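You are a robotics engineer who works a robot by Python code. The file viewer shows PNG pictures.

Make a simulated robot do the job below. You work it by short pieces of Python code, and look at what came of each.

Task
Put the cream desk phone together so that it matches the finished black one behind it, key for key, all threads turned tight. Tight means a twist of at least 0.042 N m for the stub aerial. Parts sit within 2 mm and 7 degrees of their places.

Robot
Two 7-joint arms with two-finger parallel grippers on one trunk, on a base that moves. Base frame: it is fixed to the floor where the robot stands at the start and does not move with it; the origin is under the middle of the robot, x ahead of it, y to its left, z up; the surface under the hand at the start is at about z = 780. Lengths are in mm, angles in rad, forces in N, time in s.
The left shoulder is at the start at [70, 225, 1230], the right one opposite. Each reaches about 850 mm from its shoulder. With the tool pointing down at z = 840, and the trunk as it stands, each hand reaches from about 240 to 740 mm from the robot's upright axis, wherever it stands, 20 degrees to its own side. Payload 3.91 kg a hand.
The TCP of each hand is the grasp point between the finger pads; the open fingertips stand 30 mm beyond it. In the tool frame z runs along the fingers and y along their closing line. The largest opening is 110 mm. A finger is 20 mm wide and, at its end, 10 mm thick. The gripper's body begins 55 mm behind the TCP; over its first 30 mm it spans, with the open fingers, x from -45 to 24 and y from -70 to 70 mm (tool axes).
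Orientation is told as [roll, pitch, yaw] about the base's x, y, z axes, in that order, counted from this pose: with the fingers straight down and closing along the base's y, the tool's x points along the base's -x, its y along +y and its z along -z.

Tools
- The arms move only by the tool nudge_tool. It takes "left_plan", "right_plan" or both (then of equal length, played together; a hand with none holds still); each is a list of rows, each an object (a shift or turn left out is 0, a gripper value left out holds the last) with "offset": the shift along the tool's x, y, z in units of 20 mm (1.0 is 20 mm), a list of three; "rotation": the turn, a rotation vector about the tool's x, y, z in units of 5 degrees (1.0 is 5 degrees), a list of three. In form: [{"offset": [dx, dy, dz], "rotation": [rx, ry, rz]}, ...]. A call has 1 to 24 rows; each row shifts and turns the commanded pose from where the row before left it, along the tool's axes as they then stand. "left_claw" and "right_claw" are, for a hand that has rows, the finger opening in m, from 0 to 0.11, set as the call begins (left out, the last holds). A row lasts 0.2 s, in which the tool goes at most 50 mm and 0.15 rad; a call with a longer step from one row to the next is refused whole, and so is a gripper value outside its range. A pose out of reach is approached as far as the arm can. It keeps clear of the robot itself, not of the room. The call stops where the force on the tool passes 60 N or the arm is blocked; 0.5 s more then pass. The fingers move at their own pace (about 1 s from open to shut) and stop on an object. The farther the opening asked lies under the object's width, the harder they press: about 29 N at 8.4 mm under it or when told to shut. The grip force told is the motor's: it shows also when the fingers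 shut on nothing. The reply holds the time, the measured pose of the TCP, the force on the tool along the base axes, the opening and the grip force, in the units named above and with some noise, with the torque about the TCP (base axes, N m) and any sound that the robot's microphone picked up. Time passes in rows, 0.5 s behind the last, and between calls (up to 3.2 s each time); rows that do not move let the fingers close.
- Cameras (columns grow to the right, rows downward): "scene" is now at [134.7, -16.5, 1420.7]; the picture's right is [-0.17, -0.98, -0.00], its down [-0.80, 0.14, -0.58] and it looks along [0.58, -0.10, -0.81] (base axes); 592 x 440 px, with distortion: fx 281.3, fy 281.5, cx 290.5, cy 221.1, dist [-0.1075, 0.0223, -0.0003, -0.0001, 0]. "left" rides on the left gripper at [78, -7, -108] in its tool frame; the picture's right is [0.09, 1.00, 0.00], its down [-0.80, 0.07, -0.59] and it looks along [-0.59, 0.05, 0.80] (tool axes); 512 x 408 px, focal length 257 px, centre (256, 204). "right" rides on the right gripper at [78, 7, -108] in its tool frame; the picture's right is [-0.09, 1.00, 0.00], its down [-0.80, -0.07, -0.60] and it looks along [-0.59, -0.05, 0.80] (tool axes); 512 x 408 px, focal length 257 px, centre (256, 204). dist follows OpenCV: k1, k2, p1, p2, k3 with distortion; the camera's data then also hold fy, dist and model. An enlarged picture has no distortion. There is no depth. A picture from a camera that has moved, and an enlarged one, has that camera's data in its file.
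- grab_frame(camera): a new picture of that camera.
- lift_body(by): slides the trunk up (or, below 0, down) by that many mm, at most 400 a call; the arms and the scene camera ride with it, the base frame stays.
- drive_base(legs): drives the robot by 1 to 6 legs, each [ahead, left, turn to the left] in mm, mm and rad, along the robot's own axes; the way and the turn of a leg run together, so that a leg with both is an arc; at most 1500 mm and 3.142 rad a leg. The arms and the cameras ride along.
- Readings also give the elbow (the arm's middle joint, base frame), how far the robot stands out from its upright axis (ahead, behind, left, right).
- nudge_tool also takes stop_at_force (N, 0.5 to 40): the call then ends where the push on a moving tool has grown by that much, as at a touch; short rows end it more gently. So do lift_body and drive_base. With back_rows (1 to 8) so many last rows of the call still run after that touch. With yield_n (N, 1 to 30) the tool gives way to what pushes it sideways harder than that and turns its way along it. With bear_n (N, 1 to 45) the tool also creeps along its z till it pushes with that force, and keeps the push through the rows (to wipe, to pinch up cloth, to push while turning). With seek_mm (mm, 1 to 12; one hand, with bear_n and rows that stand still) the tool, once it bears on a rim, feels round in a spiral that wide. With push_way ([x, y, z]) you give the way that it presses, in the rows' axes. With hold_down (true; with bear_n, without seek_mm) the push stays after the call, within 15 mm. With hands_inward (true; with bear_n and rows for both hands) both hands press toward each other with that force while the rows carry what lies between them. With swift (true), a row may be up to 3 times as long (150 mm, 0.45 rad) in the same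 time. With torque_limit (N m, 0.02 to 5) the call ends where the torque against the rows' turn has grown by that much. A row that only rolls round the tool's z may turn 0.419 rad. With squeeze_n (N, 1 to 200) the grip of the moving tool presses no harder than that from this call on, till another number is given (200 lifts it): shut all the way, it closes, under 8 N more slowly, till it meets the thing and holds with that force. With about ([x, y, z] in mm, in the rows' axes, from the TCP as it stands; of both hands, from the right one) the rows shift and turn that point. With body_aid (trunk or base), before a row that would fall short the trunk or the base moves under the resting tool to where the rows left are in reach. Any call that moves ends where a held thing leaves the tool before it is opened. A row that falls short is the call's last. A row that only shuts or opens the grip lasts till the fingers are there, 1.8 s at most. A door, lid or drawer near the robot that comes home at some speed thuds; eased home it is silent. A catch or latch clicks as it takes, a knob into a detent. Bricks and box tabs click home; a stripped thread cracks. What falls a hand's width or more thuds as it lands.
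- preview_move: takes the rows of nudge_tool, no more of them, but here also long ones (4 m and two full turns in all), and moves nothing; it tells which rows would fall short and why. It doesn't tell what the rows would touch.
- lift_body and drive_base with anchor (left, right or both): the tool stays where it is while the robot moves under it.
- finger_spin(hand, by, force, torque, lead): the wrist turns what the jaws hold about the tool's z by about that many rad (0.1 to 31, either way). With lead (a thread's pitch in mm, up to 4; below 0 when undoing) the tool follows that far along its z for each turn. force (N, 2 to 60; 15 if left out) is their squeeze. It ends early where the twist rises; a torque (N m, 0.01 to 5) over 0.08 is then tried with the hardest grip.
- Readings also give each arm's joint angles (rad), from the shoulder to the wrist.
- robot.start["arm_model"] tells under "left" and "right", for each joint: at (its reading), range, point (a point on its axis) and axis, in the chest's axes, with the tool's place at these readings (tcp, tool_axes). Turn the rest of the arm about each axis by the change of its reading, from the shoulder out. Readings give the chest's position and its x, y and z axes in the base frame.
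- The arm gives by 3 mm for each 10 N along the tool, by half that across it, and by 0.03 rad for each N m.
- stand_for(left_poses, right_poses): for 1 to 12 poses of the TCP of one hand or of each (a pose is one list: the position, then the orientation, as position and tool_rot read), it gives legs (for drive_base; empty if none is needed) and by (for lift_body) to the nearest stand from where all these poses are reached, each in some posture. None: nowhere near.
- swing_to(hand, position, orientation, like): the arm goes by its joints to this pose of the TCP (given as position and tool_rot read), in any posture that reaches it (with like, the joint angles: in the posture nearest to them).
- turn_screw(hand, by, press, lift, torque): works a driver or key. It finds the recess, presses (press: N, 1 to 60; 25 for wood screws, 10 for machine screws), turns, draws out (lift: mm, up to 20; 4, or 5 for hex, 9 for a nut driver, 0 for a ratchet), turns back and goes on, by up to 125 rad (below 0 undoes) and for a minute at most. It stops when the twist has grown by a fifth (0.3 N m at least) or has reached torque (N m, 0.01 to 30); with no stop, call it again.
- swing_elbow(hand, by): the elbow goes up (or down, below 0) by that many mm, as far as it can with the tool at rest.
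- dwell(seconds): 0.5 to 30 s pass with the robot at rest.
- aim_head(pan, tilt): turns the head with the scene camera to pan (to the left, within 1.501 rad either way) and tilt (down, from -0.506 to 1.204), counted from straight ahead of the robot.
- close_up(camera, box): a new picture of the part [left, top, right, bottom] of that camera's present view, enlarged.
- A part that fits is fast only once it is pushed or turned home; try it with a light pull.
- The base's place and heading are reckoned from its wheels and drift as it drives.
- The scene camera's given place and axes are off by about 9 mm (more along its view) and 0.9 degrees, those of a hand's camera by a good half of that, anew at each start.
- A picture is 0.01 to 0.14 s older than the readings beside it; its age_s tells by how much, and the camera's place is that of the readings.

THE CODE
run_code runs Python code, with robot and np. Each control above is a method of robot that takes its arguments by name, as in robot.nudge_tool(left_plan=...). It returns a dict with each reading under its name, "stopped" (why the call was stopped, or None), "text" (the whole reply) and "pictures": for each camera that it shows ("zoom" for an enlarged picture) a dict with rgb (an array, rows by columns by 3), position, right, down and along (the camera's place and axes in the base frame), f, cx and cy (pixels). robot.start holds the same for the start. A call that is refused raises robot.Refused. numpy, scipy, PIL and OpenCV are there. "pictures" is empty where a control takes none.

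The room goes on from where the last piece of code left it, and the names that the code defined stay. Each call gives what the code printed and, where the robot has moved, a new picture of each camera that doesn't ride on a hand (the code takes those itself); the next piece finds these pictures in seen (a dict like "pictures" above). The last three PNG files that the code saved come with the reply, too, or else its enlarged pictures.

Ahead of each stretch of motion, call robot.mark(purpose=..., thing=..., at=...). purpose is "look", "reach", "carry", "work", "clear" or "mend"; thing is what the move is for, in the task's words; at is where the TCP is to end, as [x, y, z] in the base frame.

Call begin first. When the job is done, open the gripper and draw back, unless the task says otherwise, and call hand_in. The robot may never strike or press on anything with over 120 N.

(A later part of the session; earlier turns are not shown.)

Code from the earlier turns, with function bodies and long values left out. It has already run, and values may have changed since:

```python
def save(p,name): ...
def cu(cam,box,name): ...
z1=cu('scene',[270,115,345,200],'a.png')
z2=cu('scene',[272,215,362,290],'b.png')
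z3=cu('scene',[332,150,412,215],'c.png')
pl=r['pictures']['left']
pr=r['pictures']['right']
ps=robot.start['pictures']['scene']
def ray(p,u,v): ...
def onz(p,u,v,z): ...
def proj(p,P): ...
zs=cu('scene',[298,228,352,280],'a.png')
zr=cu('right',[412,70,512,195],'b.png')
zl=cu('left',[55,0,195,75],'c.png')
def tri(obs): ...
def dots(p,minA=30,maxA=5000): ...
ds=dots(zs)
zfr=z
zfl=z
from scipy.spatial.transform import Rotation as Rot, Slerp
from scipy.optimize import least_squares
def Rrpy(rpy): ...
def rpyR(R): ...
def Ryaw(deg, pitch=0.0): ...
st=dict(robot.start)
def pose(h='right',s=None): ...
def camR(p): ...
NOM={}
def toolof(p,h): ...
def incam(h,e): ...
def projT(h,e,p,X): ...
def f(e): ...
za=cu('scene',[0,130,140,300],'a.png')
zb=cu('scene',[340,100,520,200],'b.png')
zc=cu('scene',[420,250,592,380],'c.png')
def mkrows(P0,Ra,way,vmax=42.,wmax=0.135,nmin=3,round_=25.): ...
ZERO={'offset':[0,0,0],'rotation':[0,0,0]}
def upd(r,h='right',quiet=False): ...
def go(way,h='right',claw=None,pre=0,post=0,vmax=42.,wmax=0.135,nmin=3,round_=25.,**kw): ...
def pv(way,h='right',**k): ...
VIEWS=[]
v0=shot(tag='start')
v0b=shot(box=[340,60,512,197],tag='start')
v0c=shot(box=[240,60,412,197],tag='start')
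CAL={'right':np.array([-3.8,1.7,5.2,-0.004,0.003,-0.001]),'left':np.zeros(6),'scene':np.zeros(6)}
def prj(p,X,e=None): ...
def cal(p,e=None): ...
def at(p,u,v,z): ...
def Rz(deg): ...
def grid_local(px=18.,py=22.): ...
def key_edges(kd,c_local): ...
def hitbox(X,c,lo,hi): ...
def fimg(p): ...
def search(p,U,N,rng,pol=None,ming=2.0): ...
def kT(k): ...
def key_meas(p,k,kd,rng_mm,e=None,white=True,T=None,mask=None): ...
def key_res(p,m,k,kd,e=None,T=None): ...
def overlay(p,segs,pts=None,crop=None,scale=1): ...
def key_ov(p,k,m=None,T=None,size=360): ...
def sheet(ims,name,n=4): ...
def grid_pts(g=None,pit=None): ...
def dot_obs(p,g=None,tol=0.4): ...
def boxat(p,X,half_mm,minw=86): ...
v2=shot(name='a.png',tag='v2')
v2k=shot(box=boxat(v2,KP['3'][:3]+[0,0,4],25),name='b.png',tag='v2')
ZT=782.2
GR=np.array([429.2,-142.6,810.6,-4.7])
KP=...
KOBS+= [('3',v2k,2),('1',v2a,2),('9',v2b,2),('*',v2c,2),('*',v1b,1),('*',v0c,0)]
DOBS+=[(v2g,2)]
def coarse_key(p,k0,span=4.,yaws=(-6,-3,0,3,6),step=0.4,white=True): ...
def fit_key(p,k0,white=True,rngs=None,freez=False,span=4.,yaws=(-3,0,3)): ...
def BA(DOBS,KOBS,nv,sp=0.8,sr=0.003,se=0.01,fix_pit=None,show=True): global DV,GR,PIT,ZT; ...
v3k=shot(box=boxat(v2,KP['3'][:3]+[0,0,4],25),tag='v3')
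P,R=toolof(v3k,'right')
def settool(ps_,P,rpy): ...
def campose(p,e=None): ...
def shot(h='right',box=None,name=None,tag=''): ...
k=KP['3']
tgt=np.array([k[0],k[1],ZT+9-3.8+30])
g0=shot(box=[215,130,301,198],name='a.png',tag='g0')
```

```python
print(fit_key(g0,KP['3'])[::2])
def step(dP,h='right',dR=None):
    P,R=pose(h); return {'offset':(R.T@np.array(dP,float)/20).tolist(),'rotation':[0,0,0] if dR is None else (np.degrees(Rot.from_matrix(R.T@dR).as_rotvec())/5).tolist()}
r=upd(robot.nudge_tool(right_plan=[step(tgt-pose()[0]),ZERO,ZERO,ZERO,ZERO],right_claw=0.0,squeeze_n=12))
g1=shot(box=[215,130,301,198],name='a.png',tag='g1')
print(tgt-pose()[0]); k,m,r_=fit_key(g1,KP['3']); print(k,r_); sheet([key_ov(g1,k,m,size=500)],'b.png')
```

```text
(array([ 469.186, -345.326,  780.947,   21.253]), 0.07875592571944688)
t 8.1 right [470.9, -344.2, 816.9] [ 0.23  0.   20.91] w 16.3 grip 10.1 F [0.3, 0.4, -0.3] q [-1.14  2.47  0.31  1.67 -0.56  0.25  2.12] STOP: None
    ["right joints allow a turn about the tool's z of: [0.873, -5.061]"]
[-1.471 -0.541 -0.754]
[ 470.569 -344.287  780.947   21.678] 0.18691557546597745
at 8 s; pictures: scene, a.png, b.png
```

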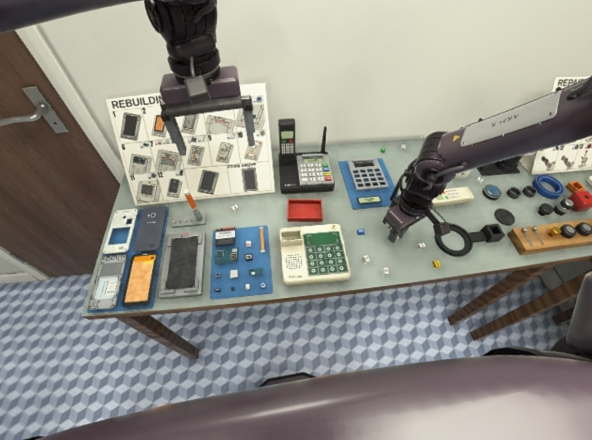

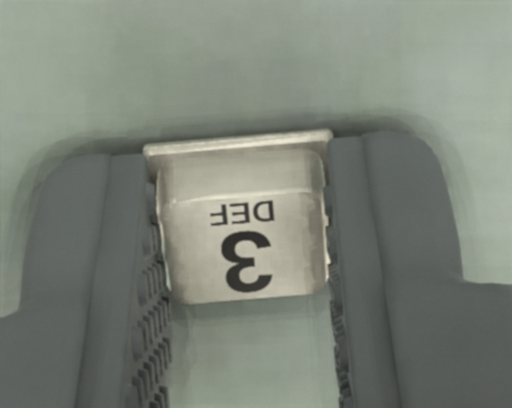

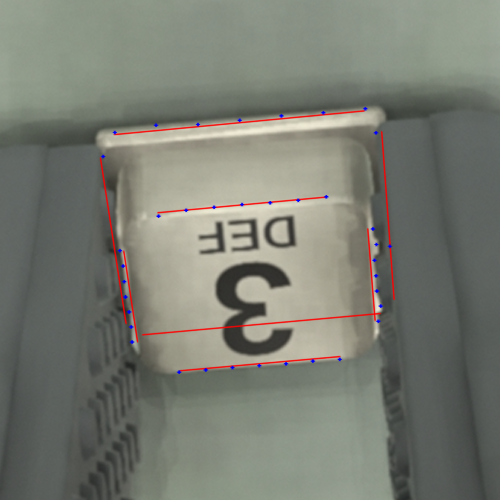

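```python
P,R=pose(); HELD=R.T@(np.array([470.57,-344.29,ZT])-P); print('key bottom in tool',HELD)
G=grid_pts(); cell=G[2]; print(cell)
Rp=Ryaw(GR[3]); way=[(P+[0,0,50],R),(cell+[0,0,24]-Rp@HELD,Rp)]
pv(way)
robot.mark(purpose='carry',thing='key 3',at=(cell-Rp@HELD).tolist())
go(way)
print(way[-1][0]-pose()[0])
h1=shot(name='a.png',tag='h1'); h1k=shot(box=[215,110,301,178],name='b.png',tag='h1'); h1g=shot(box=[170,40,370,200],name='c.png',tag='h1')
```

```text
key bottom in tool [ 0.34  -0.11  35.953]
[ 458.695 -155.702  808.875]
right hand would fall short: row 3, 4 (row 3: joint 1, 2 at its end (1 is at the shoulder); short by 29.0 mm and 0.07 rad; another posture of the arm reaches the last pose; with body_aid the robot looks for a place from which the rows are in reach)
t 9.9 right [459.5, -212.2, 870.6] [ 0.11 -0.46  3.09] w 16.2 grip 10.7 F [0.2, -0.4, -0.3] q [-1.15  2.55  0.66  1.85 -0.84  0.16  2.68] STOP: None
    ['right hand out of reach, approached as far as the arm can: row 6 (row 6: joint 1, 2 at its end (1 is at the shoulder); short by 20.0 mm and 0.052 rad)', "right joints allow a turn about the tool's z of: [0.349, -5.585]"]
[-0.457 56.579 -1.771]
at 10 s; pictures: scene, a.png, b.png, c.png
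```

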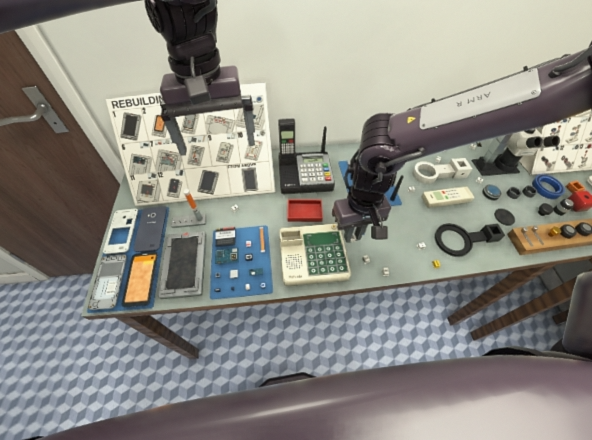

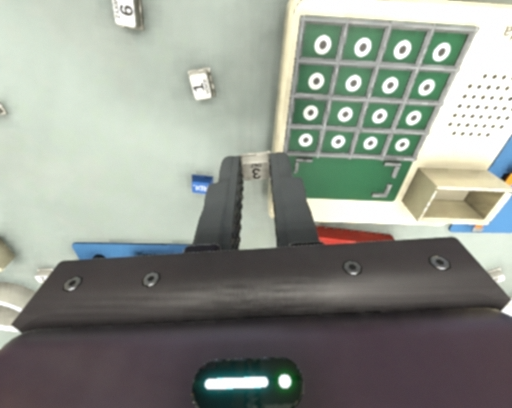

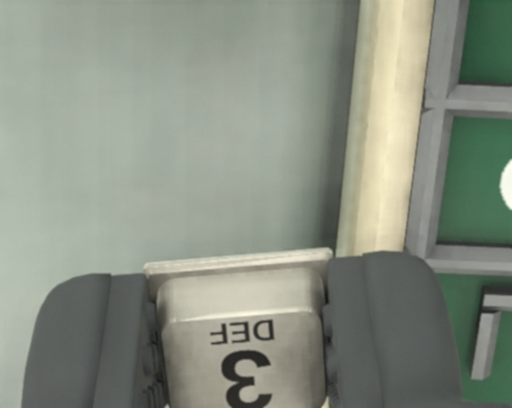

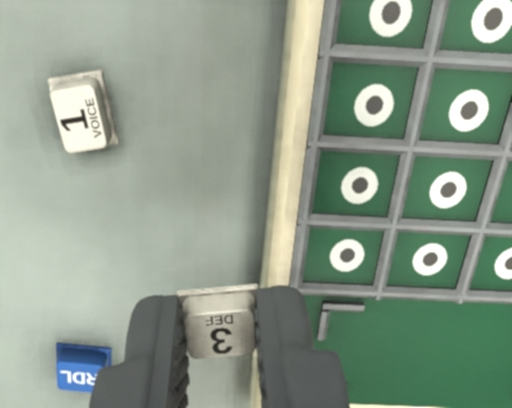

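```python
AM=robot.start['arm_model']
def rodr(a,t):
    K=np.array([[0,-a[2],a[1]],[a[2],0,-a[0]],[-a[1],a[0],0]]); return np.eye(3)+np.sin(t)*K+(1-np.cos(t))*K@K
MD={}
for h in AM:
    m=AM[h]; ax=np.array(m['axis']); ax/=np.linalg.norm(ax,axis=1)[:,None]; U,_,V=np.linalg.svd(np.array(m['tool_axes']).T)
    MD[h]=dict(at=np.array(m['at']),pt=np.array(m['point']),ax=ax,tcp=np.array(m['tcp']),R=U@V,rg=np.array(m['range']))
def fk(q,h='right',full=False):
    m=MD[h]; R=np.eye(3); t=np.zeros(3); A=[];Pp=[]
    for i in range(7):
        A.append(R@m['ax'][i]); Pp.append(R@m['pt'][i]+t)
        Ri=rodr(m['ax'][i],q[i]-m['at'][i]); t=t+R@(m['pt'][i]-Ri@m['pt'][i]); R=R@Ri
    P=R@m['tcp']+t; Rt=R@m['R']
    if not full: return P,Rt
    A=np.array(A);Pp=np.array(Pp); J=np.vstack([np.cross(A,P-Pp).T,A.T*200]); return P,Rt,J,Pp
def chest(): return np.array(st['chest position']),np.array(st['chest axes']).T
def ik(P,R,q0,h='right',it=60,centre=0.1):
    q=np.array(q0,float); rg=MD[h]['rg']; mid=rg.mean(1); hw=(rg[:,1]-rg[:,0])/2
    for k in range(it):
        p,Rt,J,_=fk(q,h,True); e=np.r_[P-p,200*Rot.from_matrix(R@Rt.T).as_rotvec()]
        u=(q-mid)/hw; w=1/(1+30*np.abs(u)**12); Jw=J*w; Ji=w[:,None]*(J.T@np.linalg.inv(Jw@J.T+25*np.eye(6)))
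        g=-centre*u**5*(k<it-6); dq=Ji@e+(np.eye(7)-Ji@J)@g*3
        q=np.clip(q+dq*min(1,0.4/np.abs(dq).max()+1e-9),rg[:,0],rg[:,1])
    p,Rt=fk(q,h); err=np.linalg.norm(np.r_[P-p,200*Rot.from_matrix(R@Rt.T).as_rotvec()])
    return q,err,np.minimum(q-rg[:,0],rg[:,1]-q).min()
c,C=chest(); p,Rt,J,Pp=fk(st['right_joint angles'],full=True); print(C@p+c,pose()[0],np.degrees(rpyR(C@Rt))); print(Pp@C.T+c, st['right_elbow'])
rng=np.random.default_rng(0)
def allik(Pw,Rw,c,C,h='right',n=25):
    out=[]
    for _ in range(n):
        q,e,mg=ik(C.T@(Pw-c),C.T@Rw,rng.uniform(MD[h]['rg'][:,0],MD[h]['rg'][:,1]),h,it=70)
        if e<1 and not any(np.abs(q-o[0]).max()<0.3 for o in out): out.append((q,mg))
    return sorted(out,key=lambda o:-o[1])
for yaw in(-5,85,175,-95):
    print('yaw',yaw)
    for q,mg in allik(np.array([430,-140,850.]),Ryaw(yaw),c,C): print('  ',q.round(2),round(mg,2),'elbow',(fk(q,full=True)[3][3]@C.T+c).round(0))
```

```text
[ 457.328 -210.345  872.55 ] [ 459.5 -212.2  870.6] [ 0.016 -0.489  3.077]
[[  72.188 -153.307 1229.225]
 [  72.25  -223.308 1229.303]
 [ 140.308 -273.478 1260.014]
 [ 311.964 -380.472 1319.99 ]
 [ 444.183 -205.822 1136.538]
 [ 455.702 -210.474 1062.549]
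 [ 456.16  -210.51  1007.549]] [310.9, -381.8, 1318.5]
yaw -5
   [ 1.44  0.66 -1.8   1.8  -1.3  -0.17  2.79] 0.17 elbow [ 319. -391. 1193.]
   [ 0.02  0.01 -0.24  1.92  0.04 -1.94  0.3 ] 0.07 elbow [  96. -221.  930.]
yaw 85
   [ 1.59  0.62 -1.99  1.82 -1.17 -0.08  1.27] 0.29 elbow [ 328. -382. 1227.]
   [ 0.02  0.01 -0.24  1.92  0.03 -1.94 -1.27] 0.07 elbow [  96. -221.  930.]
yaw 175
   [ 1.59  0.62 -1.99  1.82 -1.17 -0.08 -0.3 ] 0.29 elbow [ 328. -382. 1227.]
   [ 0.   -0.14 -0.08  1.91 -0.38 -1.95 -2.62] 0.06 elbow [  93. -181.  932.]
yaw -95
   [ 1.6   0.62 -1.99  1.83 -1.17 -0.08 -1.87] 0.3 elbow [ 328. -382. 1227.]
   [ 0.02  0.01 -0.25  1.92  0.05 -1.94  1.86] 0.07 elbow [  97. -223.  930.]
at 10 s; pictures: none, as the robot has not moved
```

```python
h1w=shot(box=[285,10,475,165],tag='h1'); DOBS+=[(h1w,3),(h1g,3)]
h1a=shot(box=[160,50,246,118],tag='h1'); KOBS+=[('1',h1a,3)]
BA(DOBS,KOBS,4,sp=0.3,sr=0.0012)
def sshot(box,name=None): return shot('scene',box,name,'s')
def sbox(X,w=50.):
    p=dict(robot.grab_frame(camera='scene')['pictures']['scene']); p['hand']='scene'; u=prj(p,X); return [u[0]-w/2,u[1]-w*3/8,u[0]+w/2,u[1]+w*3/8]
# scene camera from the start pictures
Gp=grid_pts(); order=[12,13,14,15,8,9,10,11,4,5,6,7,0,1,2,3]
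sk={'1':(365,259),'3':(394,237),'9':(385,271),'*':(421,245)}
so=[(zs,Gp[i],d[:2]) for i,d in zip(order,ds)]
z1['hand']=z2['hand']=z3['hand']='scene'
save(v0,'c.png')
s9=sshot(sbox(KP['9'][:3]+[0,0,4]),'a.png'); sst=sshot(sbox(KP['*'][:3]),'b.png')
def f(e): return np.concatenate([np.concatenate([(prj(p,X,e)-uv)/0.7 for p,X,uv in so]),e[:3]/6,e[3:]/0.012])
s=least_squares(f,np.zeros(6)); CAL['scene']=s.x; print(s.x,np.abs(s.fun[:-6]).max())
for n,uv in sk.items(): print(n,at(ps,*uv,786),KP[n])
```

```text
e [-1.945  1.258  3.573] [-9.638  6.516 -1.612] sd [0.338 0.23  0.508] [1.097 1.377 1.403]
grid [ 431.197 -142.445  809.623   -4.764] [18.488 22.384] [0.436 0.355 0.608 0.095 0.03  0.042]
ZT 781.0286396200694 0.6220507246091308 {'fx': 7.33, 'fy': 9.33, 'ft': 1.2, 'cx': 5.91, 'cy': 7.86, 'H': 8.81} [0.813 9.747]
dv [[ 0.   -0.3   0.09  1.85  0.51  0.92]
 [-0.03  0.01 -0.13 -1.5  -0.62 -1.38]
 [ 0.22  0.41 -0.13 -0.7  -0.37  0.02]
 [-0.33 -0.04  0.18  0.41  0.28  0.21]]
rms 0.5307509173822265
fingers [ 0.195 -0.103  0.136  0.297 -0.141 -0.151  0.02  -0.249  0.015 -0.274  0.309 -0.593 -0.432  0.642 -0.192  0.209]
[-3.65   5.901  0.811 -0.006 -0.01   0.006] 0.2326874193739416
1 [ 424.206 -246.166  786.   ] [ 424.597 -248.334  781.029  -82.924]
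3 [ 472.43  -344.128  786.   ] [ 469.215 -344.473  781.029   21.134]
9 [ 382.93  -284.672  786.   ] [ 382.175 -285.479  781.029   80.142]
* [ 435.282 -406.47   786.   ] [ 433.643 -405.948  781.029 -176.558]
at 10 s; pictures: c.png, a.png, b.png
```

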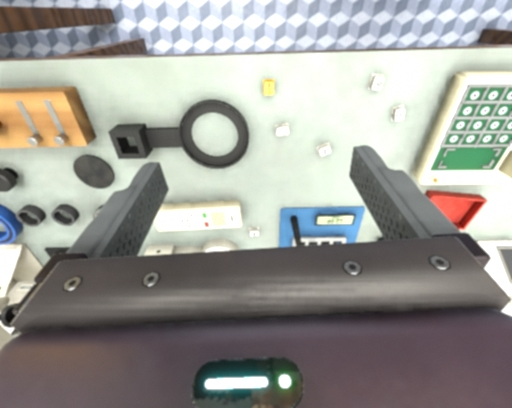

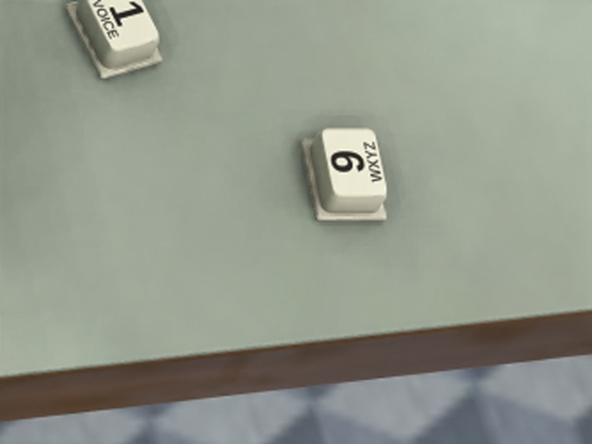

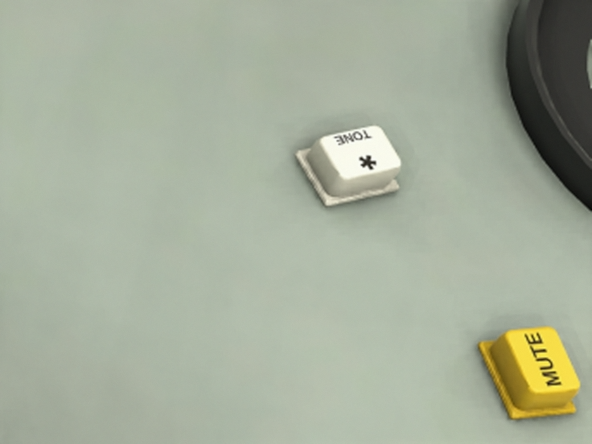

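```python
zb['hand']=za['hand']=zc['hand']='scene'
KS={'RDL':(360.6,231),'MUTE':(436,264),'2':(411,189),'CALL':(382.3,150),'8':(403,147),'#':(441.7,150.5),'7':(437,159),'END':(452.7,142),'4':(475.3,145),'5':(235,208),'0':(480,177)}
for n,uv in KS.items(): print(n,at(ps,*uv,786).round(0))
print('back edge',[at(zb,u,v,ZT).round(0) for u,v in [(2,218),(250,200),(500,177)]])
print('floor/door',[at(za,u,v,0).round(0) for u,v in [(200,383),(320,368),(20,408),(150,396)]])
print('front edge',[at(zc,u,v,ZT).round(0) for u,v in [(2,100),(300,64),(560,35)]], [at(pr,u,v,ZT).round(0) for u,v in [(20,60),(256,52),(480,46)]])
print('legs',[at(zc,u,v,0).round(0) for u,v in [(88,208),(100,234),(163,258),(177,283),(441,224),(456,248)]])
print('plate',[at(z3,u,v,800).round(0) for u,v in [(121,84),(326,67),(402,252),(182,275)]],'disp',at(z3,270,343,795),'aer',at(z3,428,343,783))
a=sshot([395,120,505,200],'a.png'); b=sshot([480,130,592,260],'b.png'); c_=sshot([255,120,365,230],'c.png')
```

```text
RDL [ 507. -261.  786.]
MUTE [ 376. -421.  786.]
2 [ 625. -462.  786.]
CALL [ 809. -440.  786.]
8 [ 813. -519.  786.]
# [ 774. -649.  786.]
7 [ 737. -611.  786.]
END [ 811. -715.  786.]
4 [ 783. -793.  786.]
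5 [648.  67. 786.]
0 [ 635. -716.  786.]
back edge [array([ 870., -309.,  781.]), array([ 847., -607.,  781.]), array([ 831., -920.,  781.])]
floor/door [array([ 974., 1294.,    0.]), array([ 964., 1027.,    0.]), array([ 982., 1680.,    0.]), array([ 960., 1397.,    0.])]
front edge [array([ 341., -363.,  781.]), array([ 327., -632.,  781.]), array([ 311., -875.,  781.])] [array([ 320., -721.,  781.]), array([ 336., -434.,  781.]), array([ 353., -168.,  781.])]
legs [array([ 385., -854.,    0.]), array([ 341., -852.,    0.]), array([ 287., -936.,    0.]), array([ 247., -937.,    0.]), array([  254., -1434.,     0.]), array([  215., -1429.,     0.])]
plate [array([ 762., -297.,  800.]), array([ 755., -397.,  800.]), array([ 635., -388.,  800.]), array([ 640., -289.,  800.])] disp [ 599.953 -315.88   795.   ] aer [ 596.437 -389.359  783.   ]
at 10 s; pictures: a.png, b.png, c.png
```

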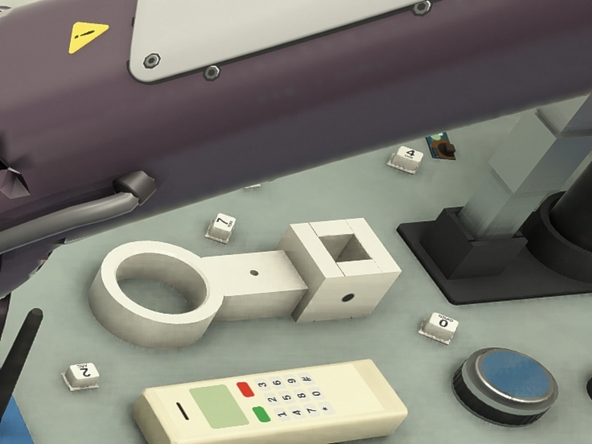

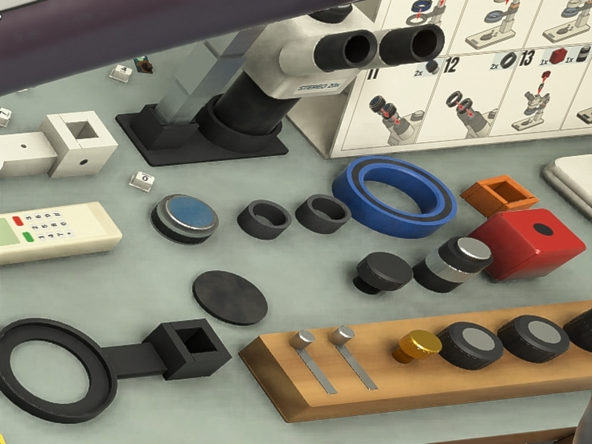

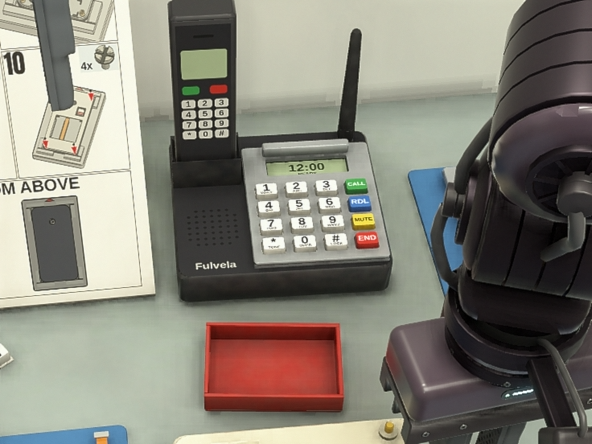

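```python
import time, itertools
T=[('c_near',[404,-108,845],Ryaw(85)),('c_near2',[400,-175,845],Ryaw(-5,0)),('c_far',[462,-112,870],Ryaw(85,-20)),('c_nl',[404,-130,845],Ryaw(175,-20)),
   ('END',[800,-712,815],Ryaw(-25,-20)),('4',[775,-793,815],Ryaw(-30,-10)),('8',[803,-515,815],Ryaw(-35,-20)),('MUTE',[376,-421,815],Ryaw(0)),('9',[382,-285,815],Ryaw(-10)),('0',[635,-716,815],Ryaw(0)),('aer',[515,-190,910],Ryaw(90))]
print(Ryaw(0,-20)[:,2])
def stand(x,y,hd,lift): return np.array([x,y,1230+lift])+Rz(hd)@[5,-3,0],Rz(hd)
def evalstand(x,y,hd,lift,q0,T=T,h='right'):
    c,C=stand(x,y,hd,lift); out=[]
    for n,P,R in T:
        best=None
        for q7 in (-1.5,1.5):
            q=np.array(q0,float); q[6]=q7; q,e,mg=ik(C.T@(np.array(P)-c),C.T@R,q,h,it=22)
            rg=MD[h]['rg']; m6=np.minimum(q-rg[:,0],rg[:,1]-q)[:6].min(); m6=min(m6,q[3]-0.35) if e<2 else -e/100
            if best is None or m6>best[0]: best=(m6,q)
            if m6>0.1: break
        out.append(best)
    return out
qB=[1.59,0.62,-1.99,1.5,-1.17,-0.08,1.2]; qA=[-0.8,2.26,0.35,1.8,-0.9,0.27,1.9]
t0=time.time(); res=[]
for x,y,hd,lift in itertools.product([110],[-250,-330,-410],[0,20,40],[0,-120]):
    for nm,q0 in(('A',qA),('B',qB)):
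        o=evalstand(x,y,hd,lift,q0); res.append((min(a[0] for a in o),x,y,hd,lift,nm,np.round([a[0] for a in o],2)))
for r_ in sorted(res,key=lambda a:-a[0])[:14]: print(round(r_[0],2),*r_[1:])
print(time.time()-t0)
```

```text
[ 0.342  0.    -0.94 ]
0.12 110 -330 20 0 B [0.23 0.37 0.4  0.37 0.53 0.34 0.29 0.12 0.33 0.38 0.31]
0.09 110 -410 40 0 B [0.29 0.35 0.4  0.38 0.71 0.64 0.1  0.09 0.3  0.63 0.29]
0.01 110 -330 40 0 B [0.29 0.32 0.4  0.38 0.76 0.63 0.18 0.01 0.21 0.6  0.27]
0.01 110 -410 20 -120 B [0.02 0.2  0.38 0.2  0.24 0.2  0.12 0.01 0.39 0.03 0.32]
0.0 110 -410 20 0 B [0.   0.17 0.38 0.15 0.44 0.36 0.11 0.27 0.35 0.34 0.3 ]
-0.12 110 -250 20 0 B [ 0.31  0.37  0.4   0.37  0.51 -0.12  0.3   0.07  0.23  0.41  0.3 ]
-0.16 110 -250 40 0 B [ 0.28  0.22  0.25  0.36  0.73  0.23  0.57 -0.16  0.06  0.62  0.22]
-0.52 110 -330 0 -120 B [-0.52  0.08  0.23  0.01  0.29 -0.08  0.12  0.07  0.35  0.19  0.16]
-0.57 110 -330 0 0 B [-0.57  0.05  0.24 -0.19  0.13 -0.16  0.13  0.16  0.29  0.31  0.14]
-0.69 110 -250 0 -120 B [ 0.14  0.27  0.42  0.27  0.17 -0.69  0.17 -0.27  0.21  0.17  0.35]
-0.71 110 -330 20 -120 B [ 0.26  0.42  0.39  0.41  0.29  0.21  0.08 -0.71  0.17  0.41  0.32]
-0.87 110 -250 0 0 B [ 0.12  0.21  0.41  0.23 -0.19 -0.87  0.17  0.16  0.35  0.31  0.32]
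-0.98 110 -410 40 -120 B [ 0.29  0.36  0.36  0.39  0.31  0.13 -0.12 -0.98  0.17  0.41  0.27]
-1.01 110 -250 20 -120 B [ 0.34  0.26  0.36  0.39  0.33  0.09  0.14 -1.01 -0.16  0.44  0.3 ]
3.290938377380371
at 10 s; pictures: none, as the robot has not moved
```

```python
c,C=chest(); qn=np.array(st['right_joint angles'])
def swingpath(qa,qb):
    X=np.array([C@fk(qa+(qb-qa)*s)[0]+c for s in np.linspace(0,1,11)]); Z=np.array([(C@fk(qa+(qb-qa)*s)[1])[:,2] for s in np.linspace(0,1,11)]); return np.c_[X.round(0),Z.round(2)]
for z in (900,960):
    qb,e,mg=ik(C.T@(np.array([459,-160,z])-c),C.T@Ryaw(-4.8),[1.5,0.65,-1.85,1.8,-1.25,-0.15,2.75]); print(qb,e,mg)
print(swingpath(qn,qb))
# does the present posture reach the phone with another trunk height?
for lift in(-60,-120,-180,-240,-300):
    o=evalstand(0,0,0,lift,qA,T=[T[i] for i in(0,1,2,3,7,8,10)]); print(lift,np.round([a[0] for a in o],2))
o=evalstand(0,0,0,0,qB,T=[T[i] for i in(0,1,2,3,7,8,10)]); print('B',np.round([a[0] for a in o],2))
o=evalstand(0,0,0,50,qB,T=[T[i] for i in(0,1,2,3,7,8,10)]); print('B',np.round([a[0] for a in o],2))
```

```text
[ 1.662  0.673 -1.904  1.793 -1.285  0.009  2.764] 3.1649127026686515e-12 0.18099105269112514
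[ 1.874  0.67  -1.973  1.862 -1.302  0.167  2.821] 1.1956981214212227e-11 0.1643818089912863
[[ 457.   -210.    873.      0.01    0.     -1.  ]
 [ 479.   -350.    930.      0.1    -0.12   -0.99]
 [ 454.   -447.    963.      0.13   -0.15   -0.98]
 [ 416.   -488.    958.      0.14   -0.07   -0.99]
 [ 393.   -474.    927.      0.15    0.08   -0.99]
 [ 396.   -414.    896.      0.14    0.25   -0.96]
 [ 413.   -329.    883.      0.1     0.4    -0.91]
 [ 429.   -243.    891.      0.02    0.47   -0.88]
 [ 436.   -177.    910.     -0.05    0.42   -0.91]
 [ 442.   -147.    931.     -0.07    0.26   -0.96]
 [ 459.   -160.    960.     -0.     -0.     -1.  ]]
-60 [-0.52  0.    0.   -0.64  0.48  0.18  0.  ]
-120 [-0.14  0.12  0.1  -0.29  0.45  0.31  0.03]
-180 [-0.03  0.18  0.14 -0.13  0.41  0.26  0.  ]
-240 [-0.02  0.15  0.16 -0.17  0.35  0.23 -0.18]
-300 [-0.07  0.11  0.15 -0.34  0.25  0.22 -0.48]
B [0.3  0.18 0.42 0.26 0.34 0.27 0.26]
B [0.32 0.22 0.46 0.28 0.45 0.33 0.29]
at 10 s; pictures: none, as the robot has not moved
```

```python
def ok(way,h='right'):
    P,R=pose(h); rows=mkrows(P,R,way); 
    if len(rows)>24: rows=mkrows(P,R,way,vmax=90,wmax=0.3)
    t=robot.preview_move(**{h+'_plan':rows[:24]})['text']
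    if 'every row is in reach' not in t: print('PREVIEW:',t); return False
    return True
P,R=pose(); way=[(P+[0,-15,65],R)]
robot.mark(purpose='mend',thing='key 3 (arm posture at its joint ends)',at=[459,-156,925])
assert ok(way)
go(way)
qb,e,mg=ik(C.T@(np.array([459,-156,925])-c),C.T@Ryaw(-4.8),[1.5,0.65,-1.85,1.8,-1.25,-0.15,2.75])
try:
    r=upd(robot.swing_to(hand='right',position=[459,-156,925],orientation=[0,0,float(np.radians(-4.8))],like=qb.tolist()))
except robot.Refused as ex: print('refused',ex)
h2=shot(name='a.png',tag='h2')
```

```text
t 11.6 right [460.0, -227.2, 933.6] [ 0.23 -0.34  3.27] w 16.2 grip 11.0 F [0.6, -0.4, 0.5] q [-0.97  2.48  0.66  1.93 -0.94  0.26  2.65] STOP: None
    ["right joints allow a turn about the tool's z of: [0.349, -5.585]"]
refused it found no way there; nothing moved
at 12 s; pictures: scene, a.png
```

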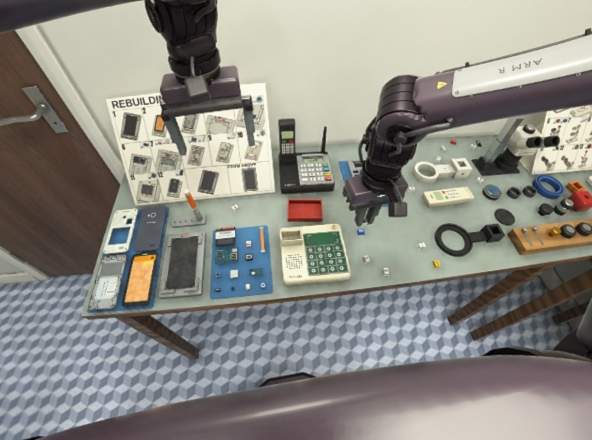

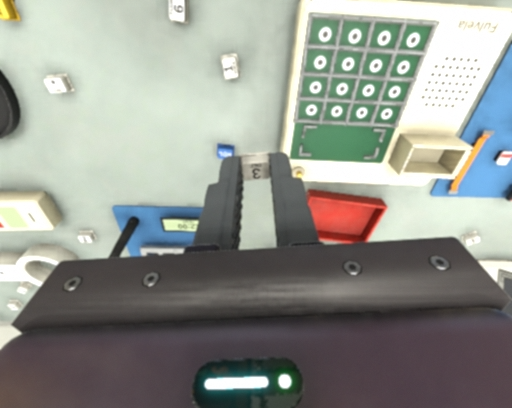

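```python
h2g=shot(box=[280,0,450,190],tag='h2'); h2d=shot(box=[100,190,215,265],tag='h2',name='a.png'); h2l=shot(box=[0,190,110,320],tag='h2',name='b.png'); h2r=shot(box=[380,100,512,250],tag='h2',name='c.png'); h2b=shot(box=[183,120,269,188],tag='h2')
c,C=chest(); qn=np.array(st['right_joint angles']); P0=C@fk(qn)[0]+c
res=[]
for x,y,z,yaw in itertools.product([400,450],[-200,-260,-320,-380],[930,980],[-5,20]):
  for q0 in ([1.5,0.65,-1.85,1.8,-1.25,-0.15,2.5],[1.0,1.0,-1.4,1.8,-1.35,-0.15,2.5]):
    qb,e,mg=ik(C.T@(np.array([x,y,z])-c),C.T@Ryaw(yaw),q0,centre=0.02)
    if e>1 or mg<0.04: continue
    X=swingpath(qn,qb)[:,:3]; d=X[-1]-X[0]; t=np.clip((X-X[0])@d/(d@d),0,1); dev=np.linalg.norm(X-X[0]-t[:,None]*d,axis=1).max()
    res.append((round(dev),round(min(z,P0[2])-X[:,2].min()),x,y,z,yaw,qb.round(2),round(mg,2)))
for r_ in sorted(res,key=lambda a:(-a[3],a[0])):
    if r_[0]<200: print(*r_)
```

```text
198 0 400 -260 980 20 [ 2.15  1.03 -2.21  2.13 -1.31  0.18  2.25] 0.15
198 0 400 -260 980 20 [ 2.15  1.03 -2.21  2.13 -1.31  0.18  2.25] 0.15
199 0 400 -260 980 -5 [ 2.14  1.03 -2.19  2.13 -1.32  0.18  2.68] 0.14
199 0 400 -260 980 -5 [ 2.14  1.03 -2.19  2.13 -1.32  0.18  2.68] 0.14
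166 0 400 -320 980 -5 [ 2.22  1.19 -2.28  2.07 -1.38  0.16  2.47] 0.09
166 0 400 -320 980 -5 [ 2.22  1.19 -2.28  2.07 -1.38  0.16  2.47] 0.09
166 0 400 -320 980 20 [ 2.23  1.19 -2.28  2.07 -1.38  0.16  2.04] 0.09
166 0 400 -320 980 20 [ 2.23  1.19 -2.28  2.07 -1.38  0.16  2.04] 0.09
180 12 450 -320 980 20 [ 2.13  1.05 -2.23  1.88 -1.33  0.21  1.98] 0.13
180 12 450 -320 980 20 [ 2.13  1.05 -2.23  1.88 -1.33  0.21  1.98] 0.13
181 12 450 -320 980 -5 [ 2.13  1.05 -2.23  1.87 -1.34  0.21  2.42] 0.13
181 12 450 -320 980 -5 [ 2.13  1.05 -2.23  1.87 -1.34  0.21  2.42] 0.13
184 25 400 -320 930 -5 [ 1.96  1.21 -2.15  2.03 -1.32  0.03  2.44] 0.15
184 25 400 -320 930 -5 [ 1.96  1.21 -2.15  2.03 -1.32  0.03  2.44] 0.15
184 25 400 -320 930 20 [ 1.97  1.21 -2.16  2.03 -1.32  0.03  2.01] 0.15
184 25 400 -320 930 20 [ 1.97  1.21 -2.16  2.03 -1.32  0.03  2.01] 0.15
195 36 450 -320 930 -5 [ 1.91  1.07 -2.12  1.84 -1.29  0.09  2.39] 0.18
195 36 450 -320 930 -5 [ 1.91  1.07 -2.12  1.84 -1.29  0.09  2.39] 0.18
195 37 450 -320 930 20 [ 1.92  1.07 -2.13  1.84 -1.29  0.09  1.96] 0.18
195 37 450 -320 930 20 [ 1.92  1.07 -2.13  1.84 -1.29  0.09  1.96] 0.18
156 14 450 -380 980 -5 [ 2.17  1.15 -2.28  1.78 -1.38  0.19  2.22] 0.09
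156 14 450 -380 980 -5 [ 2.17  1.15 -2.28  1.78 -1.38  0.19  2.22] 0.09
156 14 450 -380 980 20 [ 2.17  1.15 -2.28  1.78 -1.38  0.2   1.79] 0.09
156 14 450 -380 980 20 [ 2.17  1.15 -2.28  1.78 -1.38  0.2   1.79] 0.09
165 22 400 -380 930 -5 [ 2.    1.34 -2.17  1.94 -1.36  0.02  2.23] 0.1
165 22 400 -380 930 -5 [ 2.    1.34 -2.17  1.94 -1.36  0.02  2.23] 0.1
165 22 400 -380 930 20 [ 2.    1.34 -2.18  1.94 -1.36  0.02  1.8 ] 0.1
165 22 400 -380 930 20 [ 2.    1.34 -2.18  1.94 -1.36  0.02  1.8 ] 0.1
172 37 450 -380 930 -5 [ 1.94  1.18 -2.15  1.75 -1.31  0.1   2.2 ] 0.15
172 37 450 -380 930 -5 [ 1.94  1.18 -2.15  1.75 -1.31  0.1   2.2 ] 0.15
172 37 450 -380 930 20 [ 1.94  1.18 -2.15  1.75 -1.31  0.1   1.77] 0.15
172 37 450 -380 930 20 [ 1.94  1.18 -2.15  1.75 -1.31  0.1   1.77] 0.15
at 12 s; pictures: a.png, b.png, c.png
```

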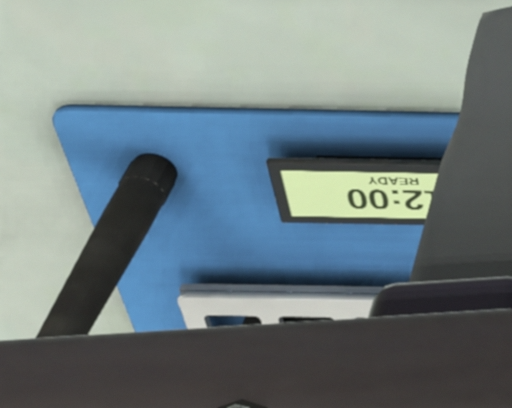

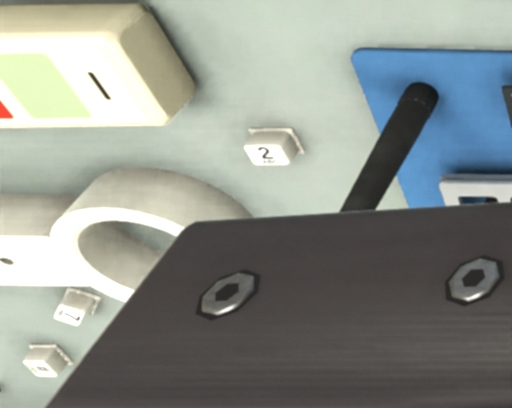

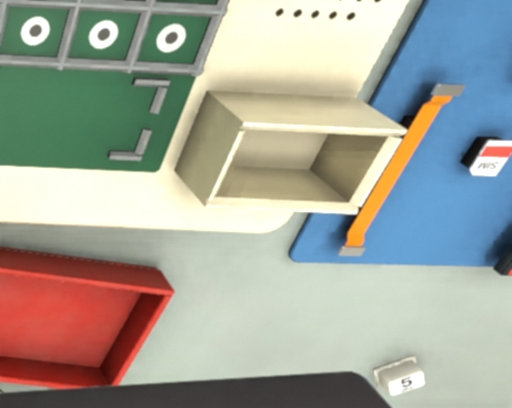

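```python
tp=np.array([425,-325,970.])
qb,e,mg=ik(C.T@(tp-c),C.T@Ryaw(0),[2.1,1.1,-2.2,1.9,-1.33,0.15,2.4],centre=0.02); print(qb,e,mg)
robot.mark(purpose='mend',thing='key 3 (arm posture at its joint ends)',at=tp.tolist())
r=upd(robot.swing_to(hand='right',position=tp.tolist(),orientation=[0,0,0],like=qb.tolist()))
h3=shot(name='a.png',tag='h3')
G=grid_pts(); cell=G[2]; Rp=Ryaw(GR[3]); hov=cell+[0,0,24]-Rp@HELD; way=[(hov,Rp)]
robot.mark(purpose='carry',thing='key 3',at=(cell-Rp@HELD).tolist())
if ok(way):
    go(way); print(hov-pose()[0])
    h4=shot(tag='h4'); h4k=shot(box=[215,110,301,178],name='b.png',tag='h4'); h4g=shot(box=[170,20,400,200],name='c.png',tag='h4')
```

```text
[ 2.134  1.134 -2.236  1.963 -1.348  0.156  2.34 ] 1.7507378900617195e-13 0.11773222044313436
Traceback (most recent call last):
  File "code34", line 5, in <module>
    r=upd(robot.swing_to(hand='right',position=tp.tolist(),orientation=[0,0,0],like=qb.tolist()))
          ~~~~~~~~~~~~~~^^^^^^^^^^^^^^^^^^^^^^^^^^^^^^^^^^^^^^^^^^^^^^^^^^^^^^^^^^^^^^^^^^^^^^^^
Refused: it found no way there; nothing moved
at 12 s; pictures: scene
```

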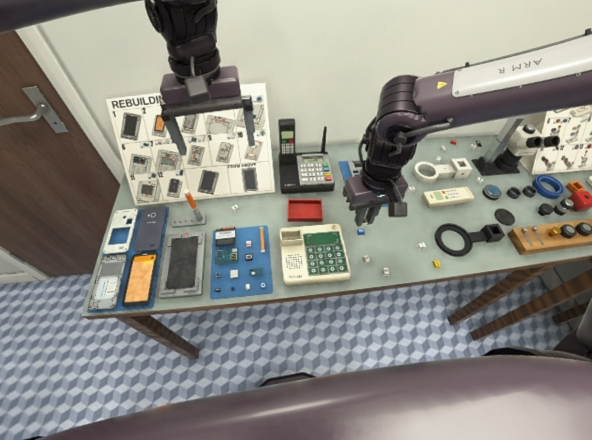

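```python
done=False
for tp in ([400,-350,980],[430,-390,980],[400,-400,950],[400,-430,990],[420,-470,990],[380,-480,960]):
    tp=np.array(tp,float)
    qb,e,mg=ik(C.T@(tp-c),C.T@Ryaw(0),[2.1,1.1,-2.2,1.9,-1.33,0.15,2.4],centre=0.02)
    X=swingpath(qn,qb)[:,:3]; d=X[-1]-X[0]; t=np.clip((X-X[0])@d/(d@d),0,1); dev=np.linalg.norm(X-X[0]-t[:,None]*d,axis=1).max()
    print(tp,qb.round(2),round(mg,2),round(dev),X[:,2].min())
    robot.mark(purpose='mend',thing='key 3 (arm posture at its joint ends)',at=tp.tolist())
    try:
        r=upd(robot.swing_to(hand='right',position=tp.tolist(),orientation=[0,0,0],like=qb.tolist())); done=True; break
    except robot.Refused as ex: print('refused',ex)
if done: h3=shot(name='a.png',tag='h3')
```

```text
[ 400. -350.  980.] [ 2.26  1.26 -2.32  2.03 -1.41  0.14  2.28] 0.05 156 935.0
refused it found no way there; nothing moved
[ 430. -390.  980.] [ 2.23  1.23 -2.31  1.84 -1.41  0.17  2.12] 0.06 147 929.0
refused it found no way there; nothing moved
[ 400. -400.  950.] [ 2.14  1.37 -2.25  1.91 -1.41  0.06  2.08] 0.05 153 921.0
refused it found no way there; nothing moved
[ 400. -430.  990.] [ 2.48  1.37 -2.5   1.87 -1.47  0.14  1.99] 0.0 133 935.0
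t 13.4 right [400.5, -429.4, 990.0] [0.17 0.   0.06] w 16.2 grip 10.8 F [0.0, 0.1, 0.3] q [-0.31  2.01  0.1   1.94 -1.19  0.31  2.09] STOP: None
at 13 s; pictures: scene, a.png
```

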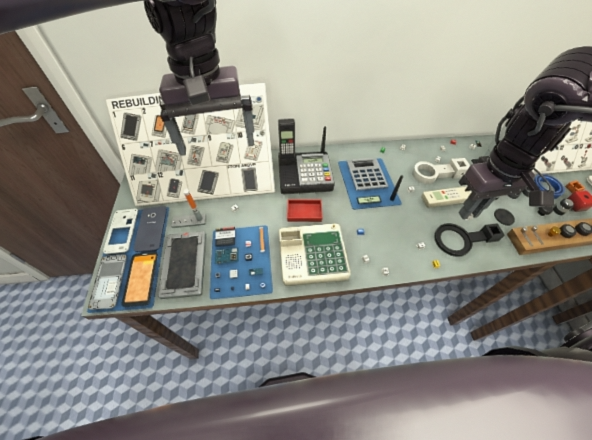

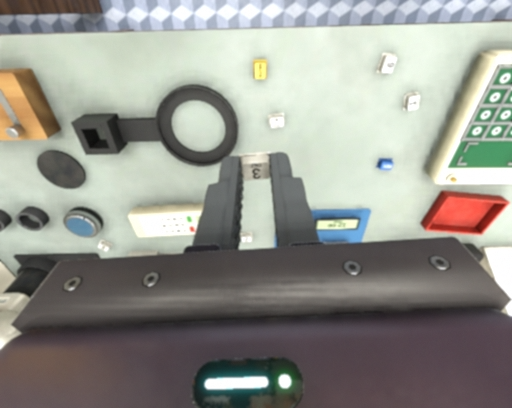

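```python
c,C=chest(); qn=np.array(st['right_joint angles']); done=False
h3a=shot(box=[60,190,200,270],tag='h3',name='b.png'); h3b=shot(box=[300,190,390,260],tag='h3')
for tp in ([459,-156,940],[459,-156,980],[440,-200,960],[430,-260,960]):
    tp=np.array(tp,float)
    qb,e,mg=ik(C.T@(tp-c),C.T@Ryaw(-4.8),[1.6,0.7,-1.9,1.9,-1.25,0.1,2.7],centre=0.03)
    X=swingpath(qn,qb); 
    if tp[2]==940: print(X)
    X=X[:,:3]; d=X[-1]-X[0]; t=np.clip((X-X[0])@d/(d@d),0,1); dev=np.linalg.norm(X-X[0]-t[:,None]*d,axis=1).max()
    print(tp,qb.round(2),round(mg,2),round(dev),X[:,2].min())
    if mg<0.1 or e>1: continue
    robot.mark(purpose='carry',thing='key 3',at=tp.tolist())
    try:
        r=upd(robot.swing_to(hand='right',position=tp.tolist(),orientation=[0,0,float(np.radians(-4.8))],like=qb.tolist())); done=True; break
    except robot.Refused as ex: print('refused',ex)
if done: h3=shot(name='a.png',tag='h3x')
```

```text
[[ 397.   -427.    993.      0.      0.     -1.  ]
 [ 382.   -438.    975.      0.03    0.09   -1.  ]
 [ 375.   -425.    950.      0.05    0.2    -0.98]
 [ 379.   -390.    926.      0.05    0.31   -0.95]
 [ 390.   -341.    909.      0.04    0.4    -0.92]
 [ 403.   -284.    902.      0.      0.46   -0.89]
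 [ 414.   -229.    902.     -0.05    0.47   -0.88]
 [ 422.   -184.    908.     -0.09    0.44   -0.9 ]
 [ 429.   -154.    915.     -0.11    0.34   -0.93]
 [ 440.   -144.    925.     -0.08    0.19   -0.98]
 [ 459.   -156.    940.      0.      0.     -1.  ]]
[ 459. -156.  940.] [ 1.8   0.66 -1.94  1.83 -1.3   0.11  2.81] 0.17 72 902.0
refused it found no way there; nothing moved
[ 459. -156.  980.] [ 1.94  0.65 -1.99  1.87 -1.31  0.22  2.84] 0.16 67 924.0
refused it found no way there; nothing moved
[ 440. -200.  960.] [ 1.93  0.8  -2.04  1.96 -1.29  0.15  2.77] 0.18 64 918.0
refused it found no way there; nothing moved
[ 430. -260.  960.] [ 2.01  0.97 -2.14  1.99 -1.3   0.14  2.62] 0.17 62 921.0
refused it found no way there; nothing moved
at 13 s; pictures: scene, b.png
```

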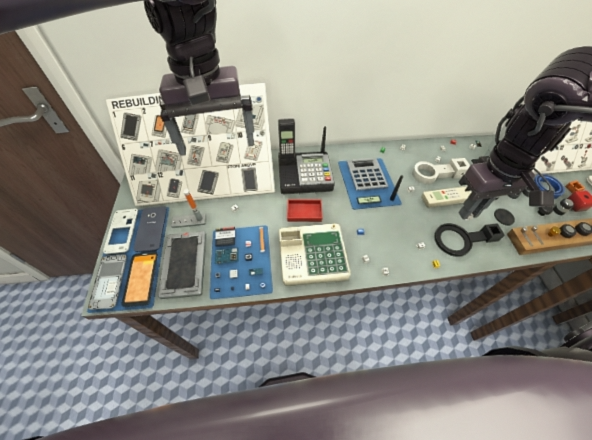

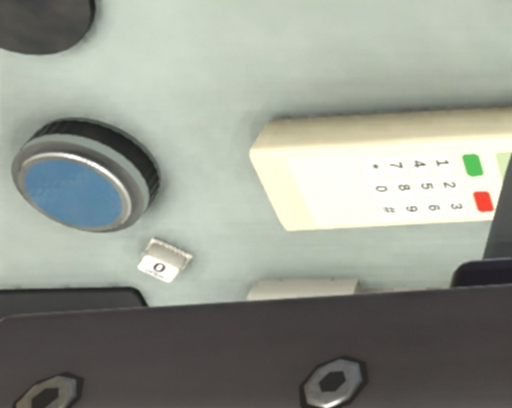

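```python
cand=[]
for x,y,z in itertools.product([400,459],[-156,-230,-300],[895,910,925,1030,1060]):
    tp=np.array([x,y,z],float)
    qb,e,mg=ik(C.T@(tp-c),C.T@Ryaw(-4.8),[1.6,0.7,-1.9,1.9,-1.25,0.1,2.7],centre=0.03)
    X=swingpath(qn,qb); sink=min(X[0,2],X[-1,2])-X[:,2].min()
    if mg>0.09 and e<1: cand.append((sink,tp,qb,mg,np.degrees(np.arccos(-X[:,5].max()))))
for a in cand: print(a[0],a[1],a[2].round(2),round(a[3],2),round(a[4]))
for tp in ([459,-156,895],[459,-156,905],[400,-156,900]):
    rows=mkrows(*pose(),[(np.array(tp,float),Ryaw(-4.8))]); print(robot.preview_move(right_plan=rows)['text'])
```

```text
14.0 [ 400. -156.  895.] [ 1.61  0.75 -1.86  2.   -1.32 -0.09  2.89] 0.11 23
12.0 [ 400. -230.  895.] [ 1.7   0.97 -1.98  2.04 -1.27 -0.07  2.7 ] 0.2 18
16.0 [ 400. -230.  910.] [ 1.77  0.97 -2.01  2.06 -1.27 -0.03  2.72] 0.19 20
20.0 [ 400. -230.  925.] [ 1.84  0.96 -2.04  2.08 -1.28  0.02  2.74] 0.18 22
33.0 [ 400. -230. 1030.] [ 2.29  0.92 -2.19  2.15 -1.33  0.33  2.79] 0.14 28
21.0 [ 400. -230. 1060.] [ 2.41  0.9  -2.23  2.15 -1.34  0.43  2.79] 0.13 31
11.0 [ 400. -300.  895.] [ 1.76  1.16 -2.04  2.01 -1.27 -0.06  2.48] 0.2 14
15.0 [ 400. -300.  910.] [ 1.84  1.16 -2.08  2.03 -1.28 -0.02  2.49] 0.18 16
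20.0 [ 400. -300.  925.] [ 1.91  1.16 -2.12  2.04 -1.3   0.02  2.51] 0.17 16
23.0 [ 459. -156.  895.] [ 1.64  0.66 -1.89  1.77 -1.29 -0.    2.76] 0.18 26
28.0 [ 459. -156.  910.] [ 1.69  0.66 -1.91  1.8  -1.29  0.03  2.78] 0.18 27
33.0 [ 459. -156.  925.] [ 1.74  0.66 -1.93  1.82 -1.29  0.07  2.8 ] 0.17 27
48.0 [ 459. -156. 1030.] [ 2.11  0.63 -2.04  1.88 -1.31  0.36  2.85] 0.15 34
36.0 [ 459. -156. 1060.] [ 2.21  0.61 -2.07  1.88 -1.32  0.45  2.85] 0.15 36
22.0 [ 459. -230.  895.] [ 1.7   0.84 -1.98  1.81 -1.25  0.01  2.6 ] 0.22 22
27.0 [ 459. -230.  910.] [ 1.76  0.84 -2.01  1.83 -1.26  0.05  2.62] 0.21 23
32.0 [ 459. -230.  925.] [ 1.82  0.84 -2.03  1.85 -1.26  0.09  2.63] 0.2 24
47.0 [ 459. -230. 1030.] [ 2.21  0.8  -2.18  1.91 -1.31  0.36  2.68] 0.16 31
37.0 [ 459. -230. 1060.] [ 2.31  0.77 -2.22  1.91 -1.32  0.45  2.67] 0.15 33
22.0 [ 459. -300.  895.] [ 1.74  1.   -2.03  1.78 -1.24  0.03  2.41] 0.22 18
27.0 [ 459. -300.  910.] [ 1.8   1.   -2.06  1.8  -1.26  0.06  2.42] 0.21 20
32.0 [ 459. -300.  925.] [ 1.87  1.   -2.09  1.81 -1.27  0.09  2.44] 0.19 20
49.0 [ 459. -300. 1030.] [ 2.28  0.95 -2.28  1.87 -1.35  0.34  2.47] 0.11 27
39.0 [ 459. -300. 1060.] [ 2.39  0.91 -2.33  1.87 -1.37  0.42  2.47] 0.1 28
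right hand would fall short: row 9, 10 (row 9: joint 1, 2 at its end (1 is at the shoulder); short by 16.0 mm and 0.0 rad; another posture of the arm reaches the last pose; with body_aid the robot looks for a place from which the rows are in reach)
right hand would fall short: row 8, 9 (row 8: joint 1, 2 at its end (1 is at the shoulder); short by 8.0 mm and 0.0 rad; another posture of the arm reaches the last pose; with body_aid the robot looks for a place from which the rows are in reach)
every row is in reach
at 13 s; pictures: scene
```

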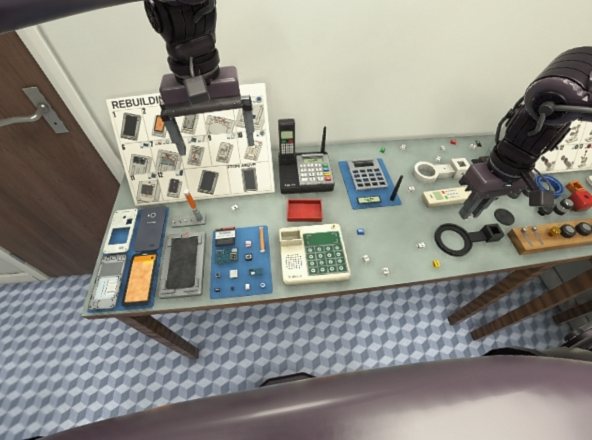

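```python
done=False
for tp in ([459,-156,895],[440,-200,895],[400,-230,895],[400,-300,895]):
    tp=np.array(tp,float)
    qb,e,mg=ik(C.T@(tp-c),C.T@Ryaw(-4.8),[1.6,0.7,-1.9,1.9,-1.25,0.1,2.7],centre=0.03)
    robot.mark(purpose='carry',thing='key 3',at=tp.tolist())
    try:
        r=upd(robot.swing_to(hand='right',position=tp.tolist(),orientation=[0,0,float(np.radians(-4.8))],like=qb.tolist())); done=True; break
    except robot.Refused as ex: print(tp,'refused',ex)
if done: h3=shot(name='a.png',tag='h3x')
```

```text
[ 459. -156.  895.] refused it found no way there; nothing moved
[ 440. -200.  895.] refused it found no way there; nothing moved
[ 400. -230.  895.] refused it found no way there; nothing moved
t 18.2 right [399.4, -299.1, 893.2] [-0.06  0.06 -4.81] w 16.2 grip 10.7 F [-1.2, 0.4, -1.1] q [ 1.63  1.18 -1.9   2.01 -1.31 -0.1   2.47] STOP: None
at 18 s; pictures: scene, a.png
```

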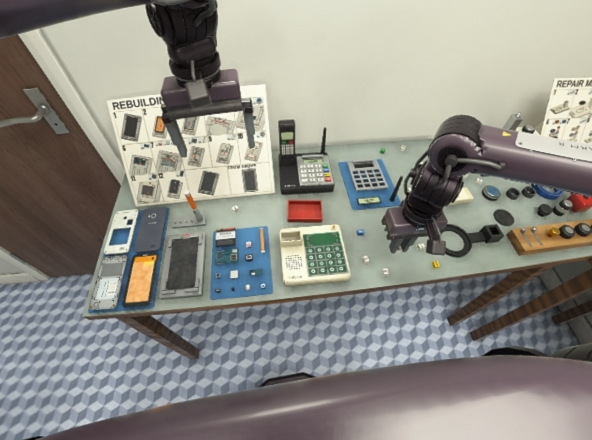

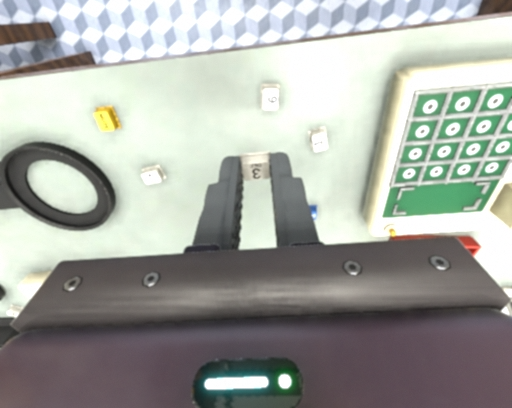

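```python
h5g=shot(box=[380,70,512,230],tag='h5'); h5a=shot(box=[245,70,345,160],tag='h5'); h5b=shot(box=[80,95,180,195],tag='h5')
G=grid_pts(); cell=G[2]; Rp=Ryaw(GR[3]); hov=cell+[0,0,24]-Rp@HELD; way=[(hov,Rp)]
robot.mark(purpose='carry',thing='key 3',at=(cell-Rp@HELD).tolist())
if ok(way):
    go(way); print(hov-pose()[0])
    h4=shot(tag='h4',name='a.png'); h4k=shot(box=[215,110,301,178],name='b.png',tag='h4'); h4g=shot(box=[170,20,400,200],name='c.png',tag='h4')
```

```text
t 19.9 right [458.8, -156.4, 870.3] [ 0.    0.   -4.81] w 16.2 grip 11.1 F [0.1, -0.8, 0.3] q [ 1.52  0.66 -1.83  1.74 -1.29 -0.1   2.73] STOP: None
    ["right joints allow a turn about the tool's z of: [0.349, -5.934]"]
[-0.548  0.58  -0.723]
at 20 s; pictures: scene, a.png, b.png, c.png
```

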